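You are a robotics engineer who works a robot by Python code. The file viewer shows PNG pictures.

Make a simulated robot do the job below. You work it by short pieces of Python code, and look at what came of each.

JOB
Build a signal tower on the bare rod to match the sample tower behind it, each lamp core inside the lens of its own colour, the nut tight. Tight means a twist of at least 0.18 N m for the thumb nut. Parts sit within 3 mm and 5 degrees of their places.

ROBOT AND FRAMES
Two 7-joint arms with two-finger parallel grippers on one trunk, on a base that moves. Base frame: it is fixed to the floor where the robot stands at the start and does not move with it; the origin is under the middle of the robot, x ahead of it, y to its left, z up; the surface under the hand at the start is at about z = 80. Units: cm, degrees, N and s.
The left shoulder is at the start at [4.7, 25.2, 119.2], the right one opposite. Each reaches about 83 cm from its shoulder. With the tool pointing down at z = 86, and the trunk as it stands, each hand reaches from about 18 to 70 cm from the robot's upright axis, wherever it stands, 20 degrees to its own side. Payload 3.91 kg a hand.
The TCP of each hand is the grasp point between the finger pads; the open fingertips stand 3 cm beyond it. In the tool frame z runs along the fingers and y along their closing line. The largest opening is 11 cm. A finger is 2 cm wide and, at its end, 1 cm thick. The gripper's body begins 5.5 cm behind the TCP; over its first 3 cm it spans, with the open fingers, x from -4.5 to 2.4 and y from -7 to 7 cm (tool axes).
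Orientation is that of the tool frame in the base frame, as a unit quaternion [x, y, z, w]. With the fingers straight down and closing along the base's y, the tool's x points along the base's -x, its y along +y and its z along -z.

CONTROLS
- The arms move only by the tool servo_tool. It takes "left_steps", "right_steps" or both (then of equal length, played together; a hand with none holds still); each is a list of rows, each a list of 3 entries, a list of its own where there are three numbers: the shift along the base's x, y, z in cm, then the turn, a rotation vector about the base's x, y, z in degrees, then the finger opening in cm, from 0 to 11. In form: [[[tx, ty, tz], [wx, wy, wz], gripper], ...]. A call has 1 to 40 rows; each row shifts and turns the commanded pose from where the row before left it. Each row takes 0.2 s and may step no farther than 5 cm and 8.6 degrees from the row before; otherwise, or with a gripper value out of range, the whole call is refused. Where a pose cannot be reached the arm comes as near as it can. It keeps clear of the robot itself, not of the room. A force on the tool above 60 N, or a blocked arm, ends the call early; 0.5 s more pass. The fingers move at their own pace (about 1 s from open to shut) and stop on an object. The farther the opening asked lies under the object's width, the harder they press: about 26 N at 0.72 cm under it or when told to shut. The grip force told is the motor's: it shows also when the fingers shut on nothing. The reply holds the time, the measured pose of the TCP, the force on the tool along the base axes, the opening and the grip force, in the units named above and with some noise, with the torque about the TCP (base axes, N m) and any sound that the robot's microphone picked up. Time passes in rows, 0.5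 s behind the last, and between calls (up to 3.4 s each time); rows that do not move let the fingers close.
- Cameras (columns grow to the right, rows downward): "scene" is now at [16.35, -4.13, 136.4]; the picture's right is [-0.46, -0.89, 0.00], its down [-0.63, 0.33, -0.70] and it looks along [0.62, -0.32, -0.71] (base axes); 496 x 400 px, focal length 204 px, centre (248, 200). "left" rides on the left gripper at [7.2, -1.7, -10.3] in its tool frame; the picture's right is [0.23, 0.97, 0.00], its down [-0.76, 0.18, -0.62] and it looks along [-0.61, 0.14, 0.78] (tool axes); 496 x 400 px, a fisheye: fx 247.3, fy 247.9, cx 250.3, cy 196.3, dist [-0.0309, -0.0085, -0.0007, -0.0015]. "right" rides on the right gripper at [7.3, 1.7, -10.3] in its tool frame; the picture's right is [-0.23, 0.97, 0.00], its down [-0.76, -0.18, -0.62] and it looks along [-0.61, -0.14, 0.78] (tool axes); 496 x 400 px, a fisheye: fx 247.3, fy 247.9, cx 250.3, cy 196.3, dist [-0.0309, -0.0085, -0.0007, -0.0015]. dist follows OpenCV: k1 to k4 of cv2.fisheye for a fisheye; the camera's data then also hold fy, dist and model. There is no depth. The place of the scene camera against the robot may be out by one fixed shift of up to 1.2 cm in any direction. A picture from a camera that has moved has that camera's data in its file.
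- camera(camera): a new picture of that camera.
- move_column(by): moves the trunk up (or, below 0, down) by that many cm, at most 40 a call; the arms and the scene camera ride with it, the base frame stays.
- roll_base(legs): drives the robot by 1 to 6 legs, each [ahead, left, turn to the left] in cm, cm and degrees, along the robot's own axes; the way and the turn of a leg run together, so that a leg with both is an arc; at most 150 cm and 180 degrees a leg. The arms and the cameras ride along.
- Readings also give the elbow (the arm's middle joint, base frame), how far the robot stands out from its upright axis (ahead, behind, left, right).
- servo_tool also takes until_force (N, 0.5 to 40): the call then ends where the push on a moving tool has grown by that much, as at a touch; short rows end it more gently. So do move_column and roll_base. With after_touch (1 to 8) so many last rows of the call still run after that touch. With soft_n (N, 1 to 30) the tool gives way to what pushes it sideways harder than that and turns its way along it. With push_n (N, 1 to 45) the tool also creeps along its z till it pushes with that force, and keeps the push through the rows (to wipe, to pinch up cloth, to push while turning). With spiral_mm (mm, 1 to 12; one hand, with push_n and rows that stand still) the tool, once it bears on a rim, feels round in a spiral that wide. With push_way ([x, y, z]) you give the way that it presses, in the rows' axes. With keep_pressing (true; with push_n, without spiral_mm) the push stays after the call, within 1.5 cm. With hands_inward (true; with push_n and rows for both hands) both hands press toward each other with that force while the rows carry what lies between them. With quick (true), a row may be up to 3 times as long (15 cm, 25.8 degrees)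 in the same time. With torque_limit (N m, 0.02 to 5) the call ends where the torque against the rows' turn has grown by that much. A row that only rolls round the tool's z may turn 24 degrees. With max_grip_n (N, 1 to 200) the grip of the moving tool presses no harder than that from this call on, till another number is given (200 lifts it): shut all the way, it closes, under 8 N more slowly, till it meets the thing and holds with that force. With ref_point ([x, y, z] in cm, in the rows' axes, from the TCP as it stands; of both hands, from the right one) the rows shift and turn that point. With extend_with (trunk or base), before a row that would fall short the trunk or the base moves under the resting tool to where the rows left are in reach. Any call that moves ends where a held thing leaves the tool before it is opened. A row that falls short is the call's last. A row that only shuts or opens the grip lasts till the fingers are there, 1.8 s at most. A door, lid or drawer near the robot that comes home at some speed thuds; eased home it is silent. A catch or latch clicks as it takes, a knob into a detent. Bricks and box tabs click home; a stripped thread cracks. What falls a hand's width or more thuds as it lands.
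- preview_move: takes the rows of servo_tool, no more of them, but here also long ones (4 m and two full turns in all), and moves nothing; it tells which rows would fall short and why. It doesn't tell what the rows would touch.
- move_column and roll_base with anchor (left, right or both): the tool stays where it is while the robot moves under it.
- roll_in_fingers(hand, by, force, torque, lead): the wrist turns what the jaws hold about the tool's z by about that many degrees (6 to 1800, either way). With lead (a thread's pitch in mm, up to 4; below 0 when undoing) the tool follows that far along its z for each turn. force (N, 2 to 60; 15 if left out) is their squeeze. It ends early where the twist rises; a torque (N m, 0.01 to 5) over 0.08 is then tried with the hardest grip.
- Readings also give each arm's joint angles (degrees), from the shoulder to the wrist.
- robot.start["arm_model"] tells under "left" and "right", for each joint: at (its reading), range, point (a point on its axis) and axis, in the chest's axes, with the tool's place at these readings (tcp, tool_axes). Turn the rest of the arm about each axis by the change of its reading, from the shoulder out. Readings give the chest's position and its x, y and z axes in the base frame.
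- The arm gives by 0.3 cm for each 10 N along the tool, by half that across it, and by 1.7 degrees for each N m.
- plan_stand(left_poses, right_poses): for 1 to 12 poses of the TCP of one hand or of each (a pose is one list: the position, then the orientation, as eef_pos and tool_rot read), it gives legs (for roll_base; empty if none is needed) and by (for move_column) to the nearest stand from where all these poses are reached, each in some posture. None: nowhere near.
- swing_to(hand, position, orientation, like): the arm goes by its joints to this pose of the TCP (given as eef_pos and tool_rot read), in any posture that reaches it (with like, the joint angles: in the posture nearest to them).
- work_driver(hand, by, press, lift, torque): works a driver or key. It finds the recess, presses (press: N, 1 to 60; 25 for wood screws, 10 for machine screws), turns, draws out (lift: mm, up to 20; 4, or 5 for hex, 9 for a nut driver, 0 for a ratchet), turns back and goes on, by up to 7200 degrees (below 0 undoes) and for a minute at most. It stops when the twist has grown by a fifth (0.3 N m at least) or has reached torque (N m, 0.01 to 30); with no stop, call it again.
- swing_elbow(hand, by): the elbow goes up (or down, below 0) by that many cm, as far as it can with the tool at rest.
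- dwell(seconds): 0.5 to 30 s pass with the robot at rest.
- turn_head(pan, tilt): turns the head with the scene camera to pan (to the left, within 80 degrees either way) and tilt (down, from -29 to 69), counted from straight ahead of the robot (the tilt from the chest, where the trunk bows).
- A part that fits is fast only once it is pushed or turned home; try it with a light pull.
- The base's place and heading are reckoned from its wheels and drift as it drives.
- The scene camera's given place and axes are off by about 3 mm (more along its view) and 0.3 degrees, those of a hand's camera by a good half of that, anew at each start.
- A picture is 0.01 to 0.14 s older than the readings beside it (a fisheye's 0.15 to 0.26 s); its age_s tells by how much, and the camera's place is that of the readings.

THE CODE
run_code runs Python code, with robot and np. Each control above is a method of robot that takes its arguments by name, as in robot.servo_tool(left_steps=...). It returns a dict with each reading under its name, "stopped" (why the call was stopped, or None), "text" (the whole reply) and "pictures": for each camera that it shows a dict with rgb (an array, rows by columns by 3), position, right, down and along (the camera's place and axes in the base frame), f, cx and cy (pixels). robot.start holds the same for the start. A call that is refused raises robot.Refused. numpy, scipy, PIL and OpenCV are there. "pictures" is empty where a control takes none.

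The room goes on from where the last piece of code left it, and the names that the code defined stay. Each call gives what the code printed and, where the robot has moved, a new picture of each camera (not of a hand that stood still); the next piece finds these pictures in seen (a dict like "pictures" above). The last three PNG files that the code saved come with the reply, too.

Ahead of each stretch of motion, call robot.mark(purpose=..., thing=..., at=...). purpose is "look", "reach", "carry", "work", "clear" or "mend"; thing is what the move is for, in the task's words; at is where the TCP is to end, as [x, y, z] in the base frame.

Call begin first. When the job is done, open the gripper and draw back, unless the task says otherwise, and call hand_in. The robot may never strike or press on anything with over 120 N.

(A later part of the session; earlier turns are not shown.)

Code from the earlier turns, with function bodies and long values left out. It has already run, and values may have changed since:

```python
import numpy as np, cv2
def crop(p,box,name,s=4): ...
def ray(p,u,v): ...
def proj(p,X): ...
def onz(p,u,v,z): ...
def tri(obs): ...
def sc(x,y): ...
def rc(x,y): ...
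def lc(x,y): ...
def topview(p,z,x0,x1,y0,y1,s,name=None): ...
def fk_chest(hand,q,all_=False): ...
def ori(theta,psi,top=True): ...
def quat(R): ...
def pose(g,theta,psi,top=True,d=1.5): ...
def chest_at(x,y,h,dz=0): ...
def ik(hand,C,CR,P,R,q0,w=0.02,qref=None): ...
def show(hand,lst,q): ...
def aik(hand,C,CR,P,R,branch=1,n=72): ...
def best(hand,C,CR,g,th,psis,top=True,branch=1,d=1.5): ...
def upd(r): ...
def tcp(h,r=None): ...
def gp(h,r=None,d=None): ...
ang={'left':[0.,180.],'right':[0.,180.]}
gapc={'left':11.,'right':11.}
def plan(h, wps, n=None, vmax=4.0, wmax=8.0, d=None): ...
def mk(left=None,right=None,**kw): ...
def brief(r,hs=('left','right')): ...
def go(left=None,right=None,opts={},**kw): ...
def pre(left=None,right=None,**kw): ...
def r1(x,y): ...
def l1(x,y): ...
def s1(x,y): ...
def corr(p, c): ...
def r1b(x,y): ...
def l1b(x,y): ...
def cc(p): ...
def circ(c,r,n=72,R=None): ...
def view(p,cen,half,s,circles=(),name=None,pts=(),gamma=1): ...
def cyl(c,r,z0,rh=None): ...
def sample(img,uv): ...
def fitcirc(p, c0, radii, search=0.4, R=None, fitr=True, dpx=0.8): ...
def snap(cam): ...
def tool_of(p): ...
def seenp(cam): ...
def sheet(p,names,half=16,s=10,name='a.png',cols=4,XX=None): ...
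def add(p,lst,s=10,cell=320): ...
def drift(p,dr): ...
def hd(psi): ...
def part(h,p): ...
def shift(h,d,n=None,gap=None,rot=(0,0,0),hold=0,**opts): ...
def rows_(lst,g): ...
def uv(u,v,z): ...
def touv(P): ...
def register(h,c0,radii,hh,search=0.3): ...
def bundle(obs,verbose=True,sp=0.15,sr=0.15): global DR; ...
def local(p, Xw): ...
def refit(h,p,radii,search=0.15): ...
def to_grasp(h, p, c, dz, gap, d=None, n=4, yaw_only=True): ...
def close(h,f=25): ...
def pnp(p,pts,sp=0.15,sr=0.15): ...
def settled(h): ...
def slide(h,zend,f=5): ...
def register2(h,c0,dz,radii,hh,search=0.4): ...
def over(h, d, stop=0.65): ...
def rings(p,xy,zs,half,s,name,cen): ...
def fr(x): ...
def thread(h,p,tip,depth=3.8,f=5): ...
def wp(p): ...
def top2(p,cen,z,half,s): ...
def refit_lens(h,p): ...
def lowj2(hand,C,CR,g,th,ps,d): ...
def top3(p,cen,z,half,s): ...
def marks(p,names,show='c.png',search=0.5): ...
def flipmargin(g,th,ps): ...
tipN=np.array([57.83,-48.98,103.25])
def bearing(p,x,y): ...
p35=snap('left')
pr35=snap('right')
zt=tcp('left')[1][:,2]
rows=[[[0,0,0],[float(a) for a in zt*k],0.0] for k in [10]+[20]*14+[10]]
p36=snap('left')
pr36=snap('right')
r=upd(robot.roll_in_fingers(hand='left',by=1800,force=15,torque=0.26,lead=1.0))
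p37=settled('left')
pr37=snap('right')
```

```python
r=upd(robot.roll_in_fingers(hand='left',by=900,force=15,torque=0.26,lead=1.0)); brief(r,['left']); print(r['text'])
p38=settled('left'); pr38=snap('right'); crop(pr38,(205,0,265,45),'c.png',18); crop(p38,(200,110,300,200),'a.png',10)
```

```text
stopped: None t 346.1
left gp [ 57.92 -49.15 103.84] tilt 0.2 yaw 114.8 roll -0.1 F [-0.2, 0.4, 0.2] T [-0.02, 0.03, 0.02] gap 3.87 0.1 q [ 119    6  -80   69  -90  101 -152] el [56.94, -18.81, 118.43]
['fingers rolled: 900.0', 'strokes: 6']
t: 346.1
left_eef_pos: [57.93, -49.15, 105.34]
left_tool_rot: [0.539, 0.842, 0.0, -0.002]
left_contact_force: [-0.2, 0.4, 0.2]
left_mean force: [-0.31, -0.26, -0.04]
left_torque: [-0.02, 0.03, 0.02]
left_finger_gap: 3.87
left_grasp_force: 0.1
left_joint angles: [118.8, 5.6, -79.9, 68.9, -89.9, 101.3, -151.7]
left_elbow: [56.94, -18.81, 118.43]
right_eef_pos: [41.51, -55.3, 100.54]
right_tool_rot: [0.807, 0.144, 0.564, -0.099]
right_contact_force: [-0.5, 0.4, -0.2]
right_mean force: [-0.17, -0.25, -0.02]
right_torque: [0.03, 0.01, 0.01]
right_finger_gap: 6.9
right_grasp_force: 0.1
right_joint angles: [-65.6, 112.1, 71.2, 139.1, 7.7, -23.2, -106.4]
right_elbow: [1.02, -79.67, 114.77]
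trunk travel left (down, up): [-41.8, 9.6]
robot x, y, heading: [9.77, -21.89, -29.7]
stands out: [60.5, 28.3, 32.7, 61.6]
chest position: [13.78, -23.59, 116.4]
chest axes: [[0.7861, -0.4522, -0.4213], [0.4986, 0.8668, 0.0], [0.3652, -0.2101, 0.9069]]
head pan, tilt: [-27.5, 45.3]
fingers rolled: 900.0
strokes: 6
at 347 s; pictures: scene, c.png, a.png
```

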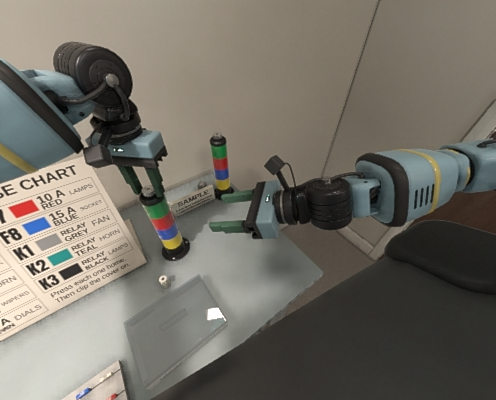

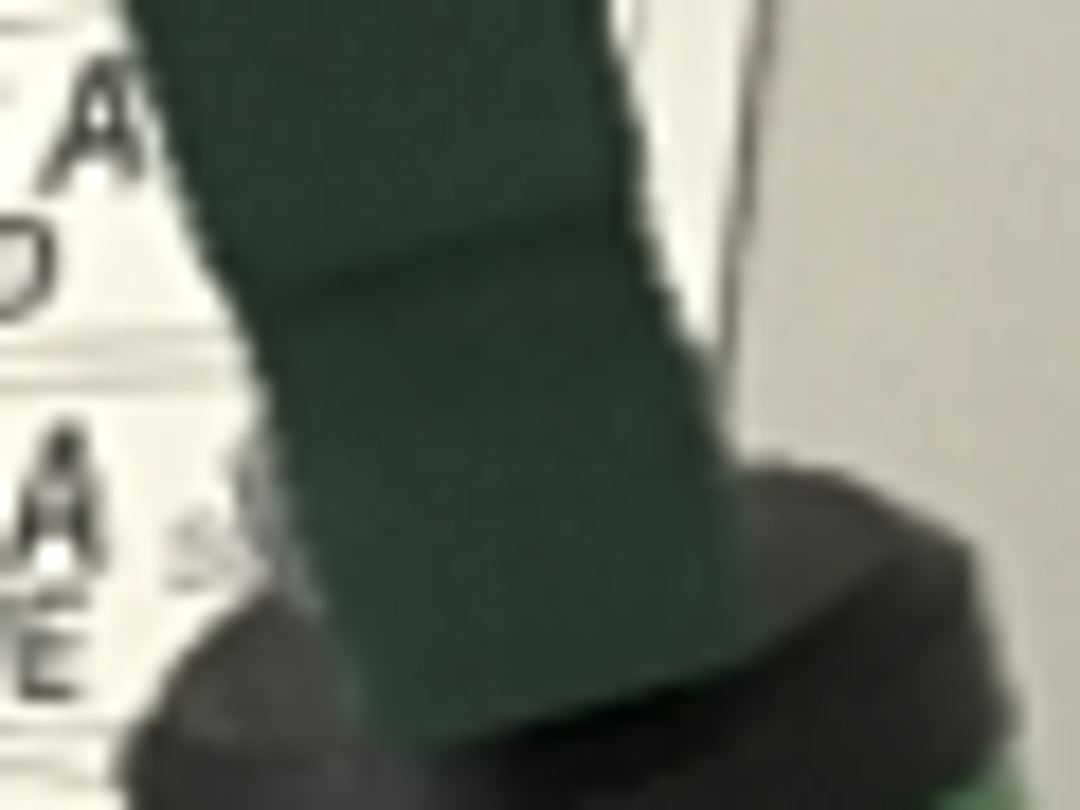

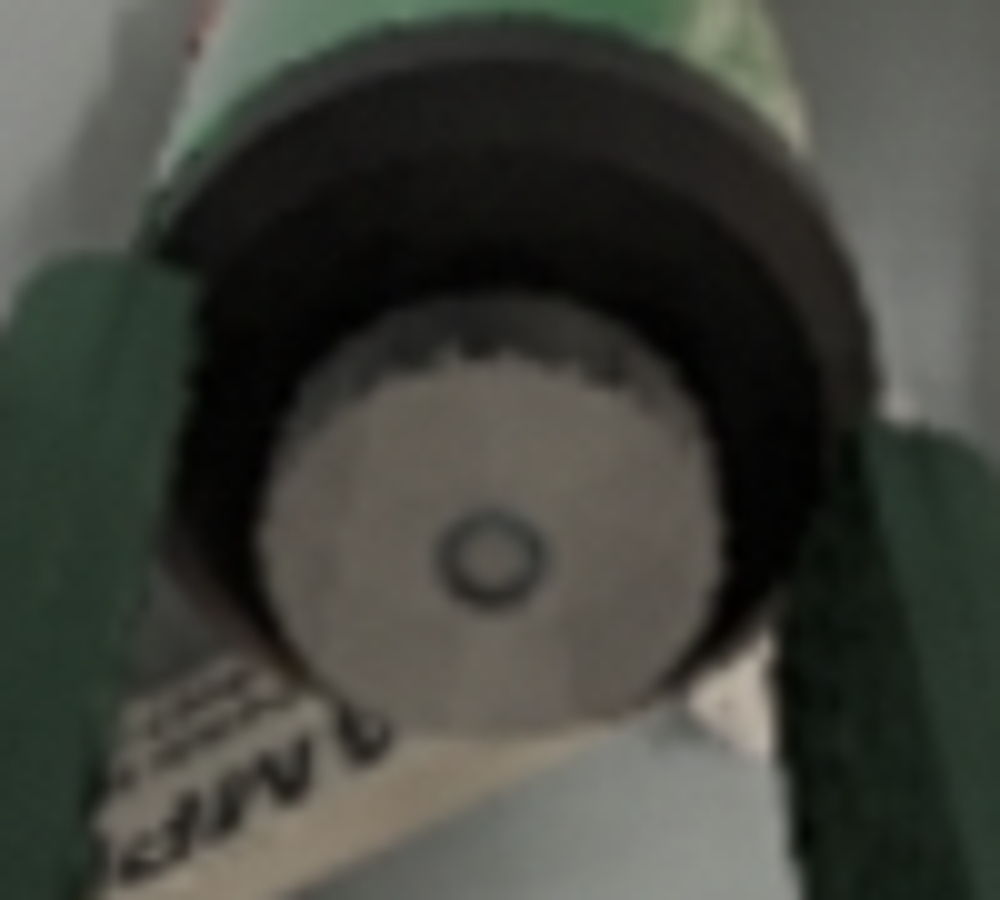

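```python
for nm,p in (('p35',p35),('p36',p36),('p37',p37),('p38',p38)):
    P,R=tool_of(p); ax=P+2*R[:,2]
    cb,_=fitcirc(p,[ax[0],ax[1],100.8],[2.5],0.2,fitr=False); print(nm,'tool',P,'cap',cb)
zt=tcp('left')[1][:,2]
def roll(degs,g): return [[[0,0,0],[float(a) for a in zt*k],float(g)] for k in degs]
r=upd(robot.servo_tool(left_steps=roll([-10,-20,-20,-20,-20,-20,-20,-10],3.8))); brief(r,['left'])
pr39=snap('right'); crop(pr39,(205,0,265,45),'c.png',18)
r=upd(robot.servo_tool(left_steps=roll([0],0),max_grip_n=200)); gapc['left']=0; brief(r,['left'])
r=upd(robot.servo_tool(left_steps=roll([3]*15,0),torque_limit=0.22)); brief(r,['left'])
r=upd(robot.dwell(seconds=0.6)); brief(r,['left'])
```

```text
p35 tool [ 57.78 -48.98 105.71] cap [ 57.78 -48.94 100.8 ]
p36 tool [ 57.89 -49.06 105.58] cap [ 57.83 -49.06 100.8 ]
p37 tool [ 57.75 -49.17 105.36] cap [ 57.71 -49.12 100.8 ]
p38 tool [ 57.93 -49.14 105.3 ] cap [ 57.83 -49.07 100.8 ]
stopped: None t 348.5
left gp [ 58.1  -49.17 103.84] tilt 0.5 yaw -105.1 roll 0.4 F [0.6, 0.6, -0.3] T [-0.03, 0.01, -0.02] gap 3.79 0.0 q [119   6 -80  69 -90 101 -12] el [56.94, -18.81, 118.43]
["left joints allow a turn about the tool's z of: [160.0, -180.0]"]
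stopped: None t 349.4
left gp [ 57.82 -49.05 103.82] tilt 0.6 yaw -105.1 roll 0.5 F [-2.5, 1.7, 0.1] T [0.03, 0.03, -0.03] gap 2.45 26.1 q [119   6 -80  69 -90 101 -12] el [56.45, -19.14, 118.47]
["left joints allow a turn about the tool's z of: [160.0, -180.0]"]
stopped: stopped in row 2 (left hand): the torque grew by the amount asked; the commanded pose is now the measured one t 350.2
left gp [ 57.81 -49.11 103.82] tilt 0.2 yaw -105.7 roll 0.2 F [-0.6, -0.9, -0.3] T [0.01, 0.05, -0.01] gap 2.45 26.2 q [119   6 -80  69 -90 101 -12] el [57.0, -18.83, 118.43]
["left joints allow a turn about the tool's z of: [160.0, -180.0]", 'stopped in row 2 (left hand): the torque grew by the amount asked; the commanded pose is now the measured one']
stopped: None t 350.8
left gp [ 57.8  -49.11 103.82] tilt 0.3 yaw -105.7 roll 0.2 F [-0.1, -0.6, 0.5] T [-0.01, 0.03, -0.04] gap 2.45 26.0 q [119   6 -80  69 -90 101 -12] el [57.0, -18.83, 118.43]
at 351 s; pictures: scene, left, c.png
```

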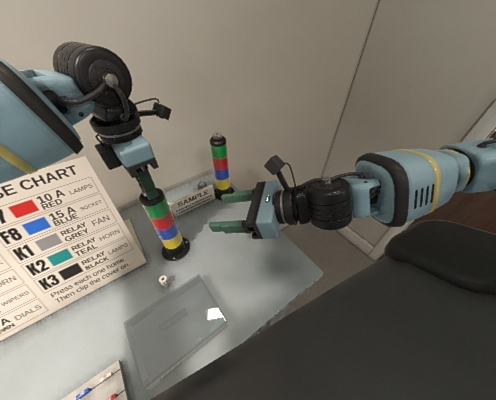

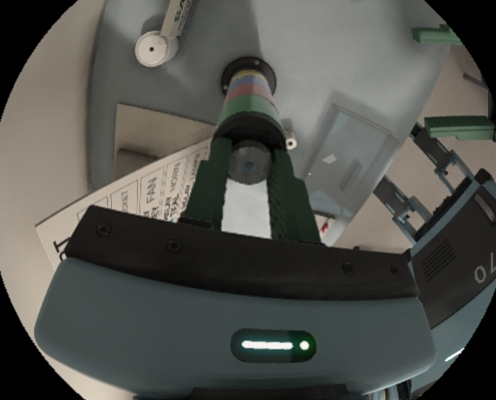

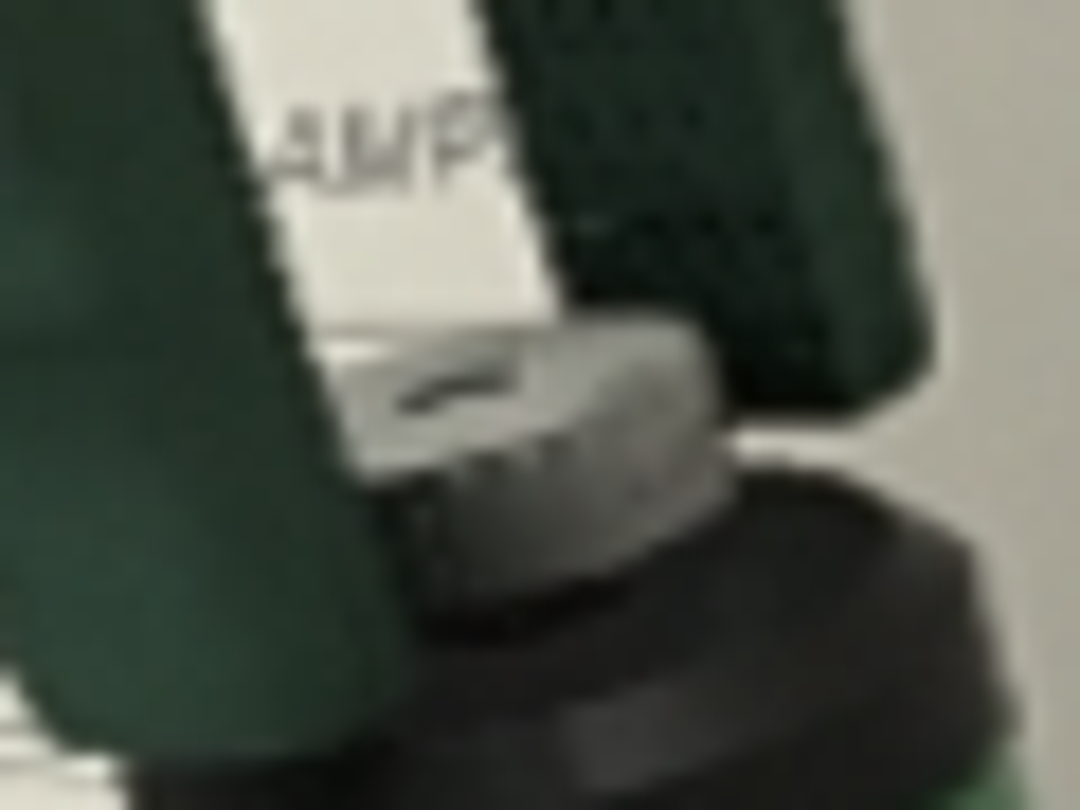

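```python
tot=0
for i in range(12):
    r=upd(robot.servo_tool(left_steps=roll([0.35,0],0))); tot+=0.35
    T=[r['left_torque'][2]]
    r=upd(robot.dwell(seconds=0.5)); T.append(r['left_torque'][2])
    y=tcp('left')[1][:,1]
    print('cmd %.2f'%tot,'Tz',T,'yaw %.2f'%np.degrees(np.arctan2(y[0],-y[1])),'j7',r['left_joint angles'][6],r['stopped'],[l for l in r['text'].split('\n') if 'sound' in l or 'heard' in l])
    if np.mean(T)>0.26: break
```

```text
cmd 0.35 Tz [0.14, 0.18] yaw -105.85 j7 -12.2 None []
cmd 0.70 Tz [0.29, 0.25] yaw -105.85 j7 -12.2 None []
at 353 s; pictures: scene
```

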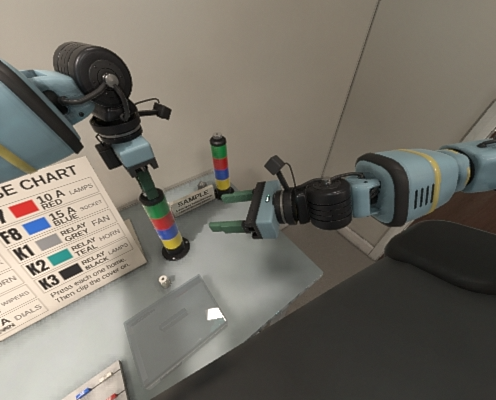

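```python
ang['left']=[0.,-105.8]; g0=gp('left')
robot.mark(purpose='clear',thing='thumb nut',at=[51,-29,112.5])
r=upd(robot.servo_tool(left_steps=[[[0,0,0],[0,0,0],4.5]])); gapc['left']=4.5
LW=[[g0[0],g0[1]+0.3,108,0,-105,5.5],[51,-29,111,10,-80,8]]
pre(left=LW); r=go(left=LW,vmax=3)
upd(robot.dwell(seconds=0.5)); pr=snap('right'); ps=snap('scene'); pl=snap('left')
crop(pr,(195,5,305,190),'a.png',6); crop(pr,(205,0,275,55),'b.png',15); crop(ps,(120,115,270,300),'c.png',6)
```

```text
11 rows
every row is in reach
stopped: None t 356.6
left gp [ 51.02 -29.01 110.96] tilt 10.4 yaw -80.0 roll 0.3 F [0.3, -0.1, 1.0] T [-0.01, 0.01, -0.04] gap 7.99 0.0 q [129  43 -74 123 -73  97  33] el [60.2, 2.16, 122.12]
["left joints allow a turn about the tool's z of: [200.0, -140.0]"]
at 357 s; pictures: scene, left, a.png, b.png, c.png
```

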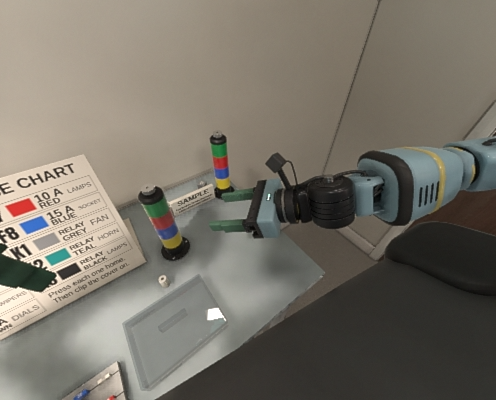

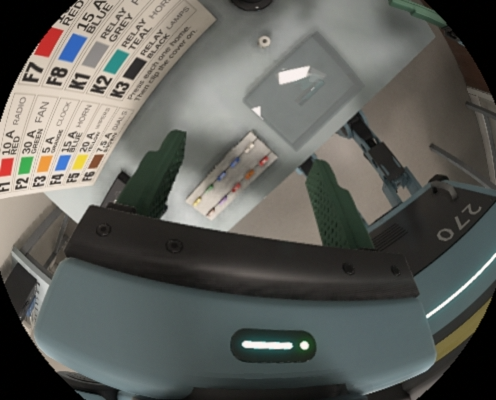

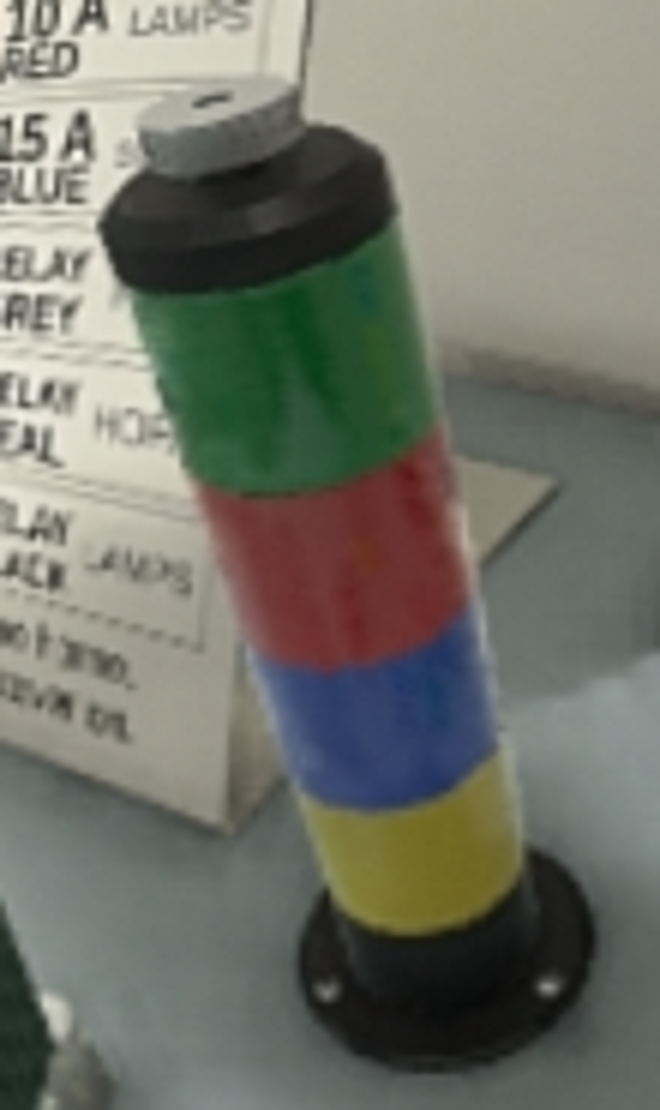

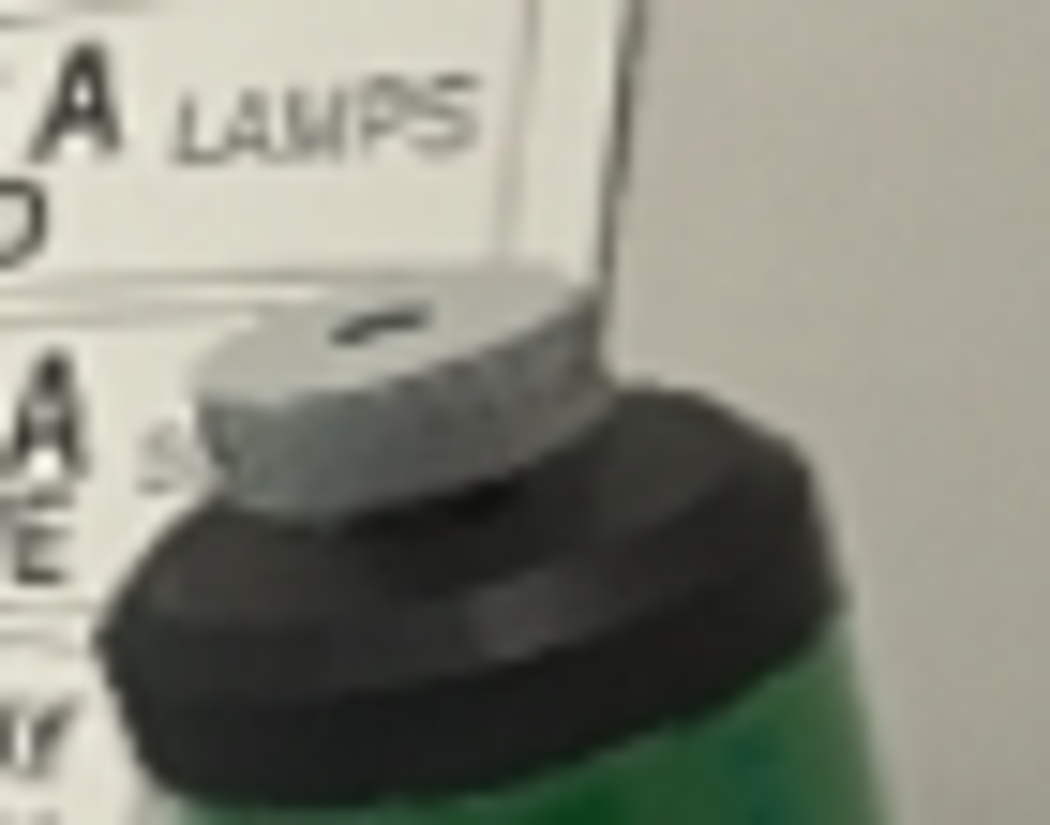

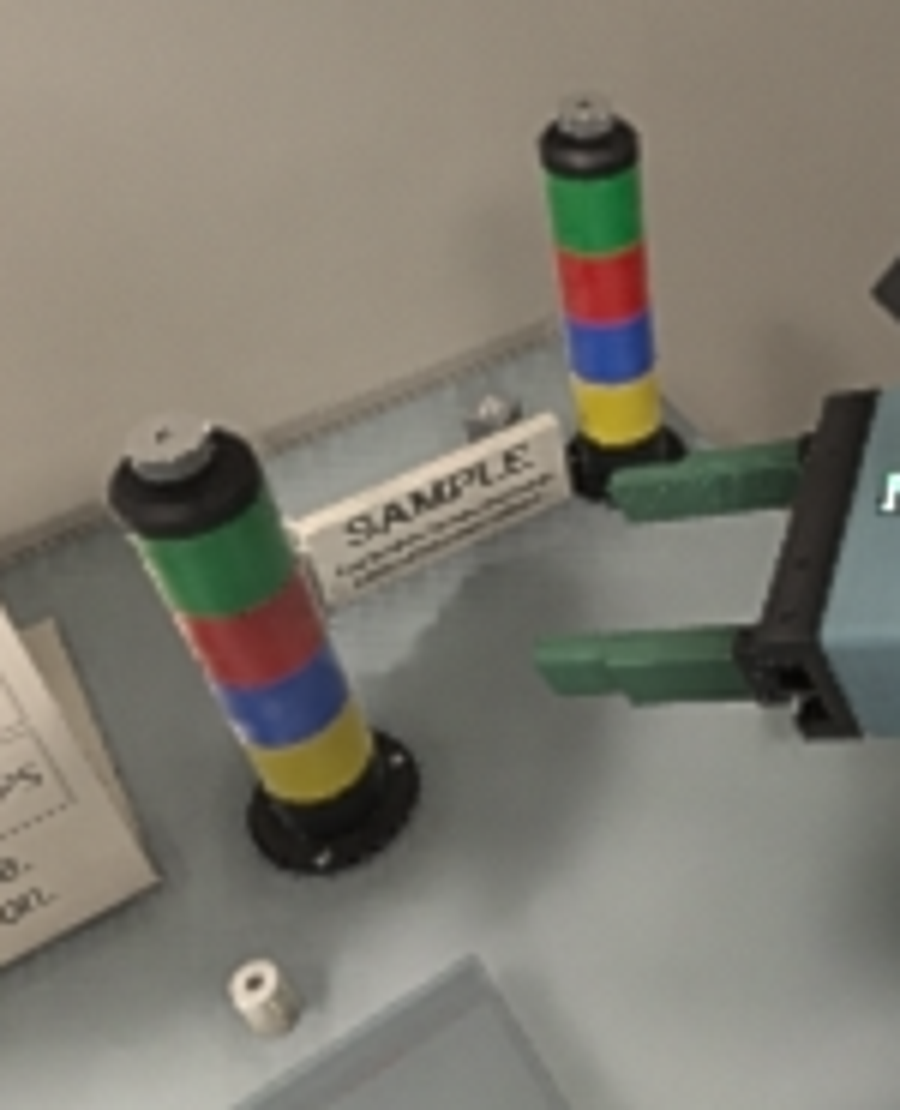

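Request:
hand_in()

```text
Handed in.
```

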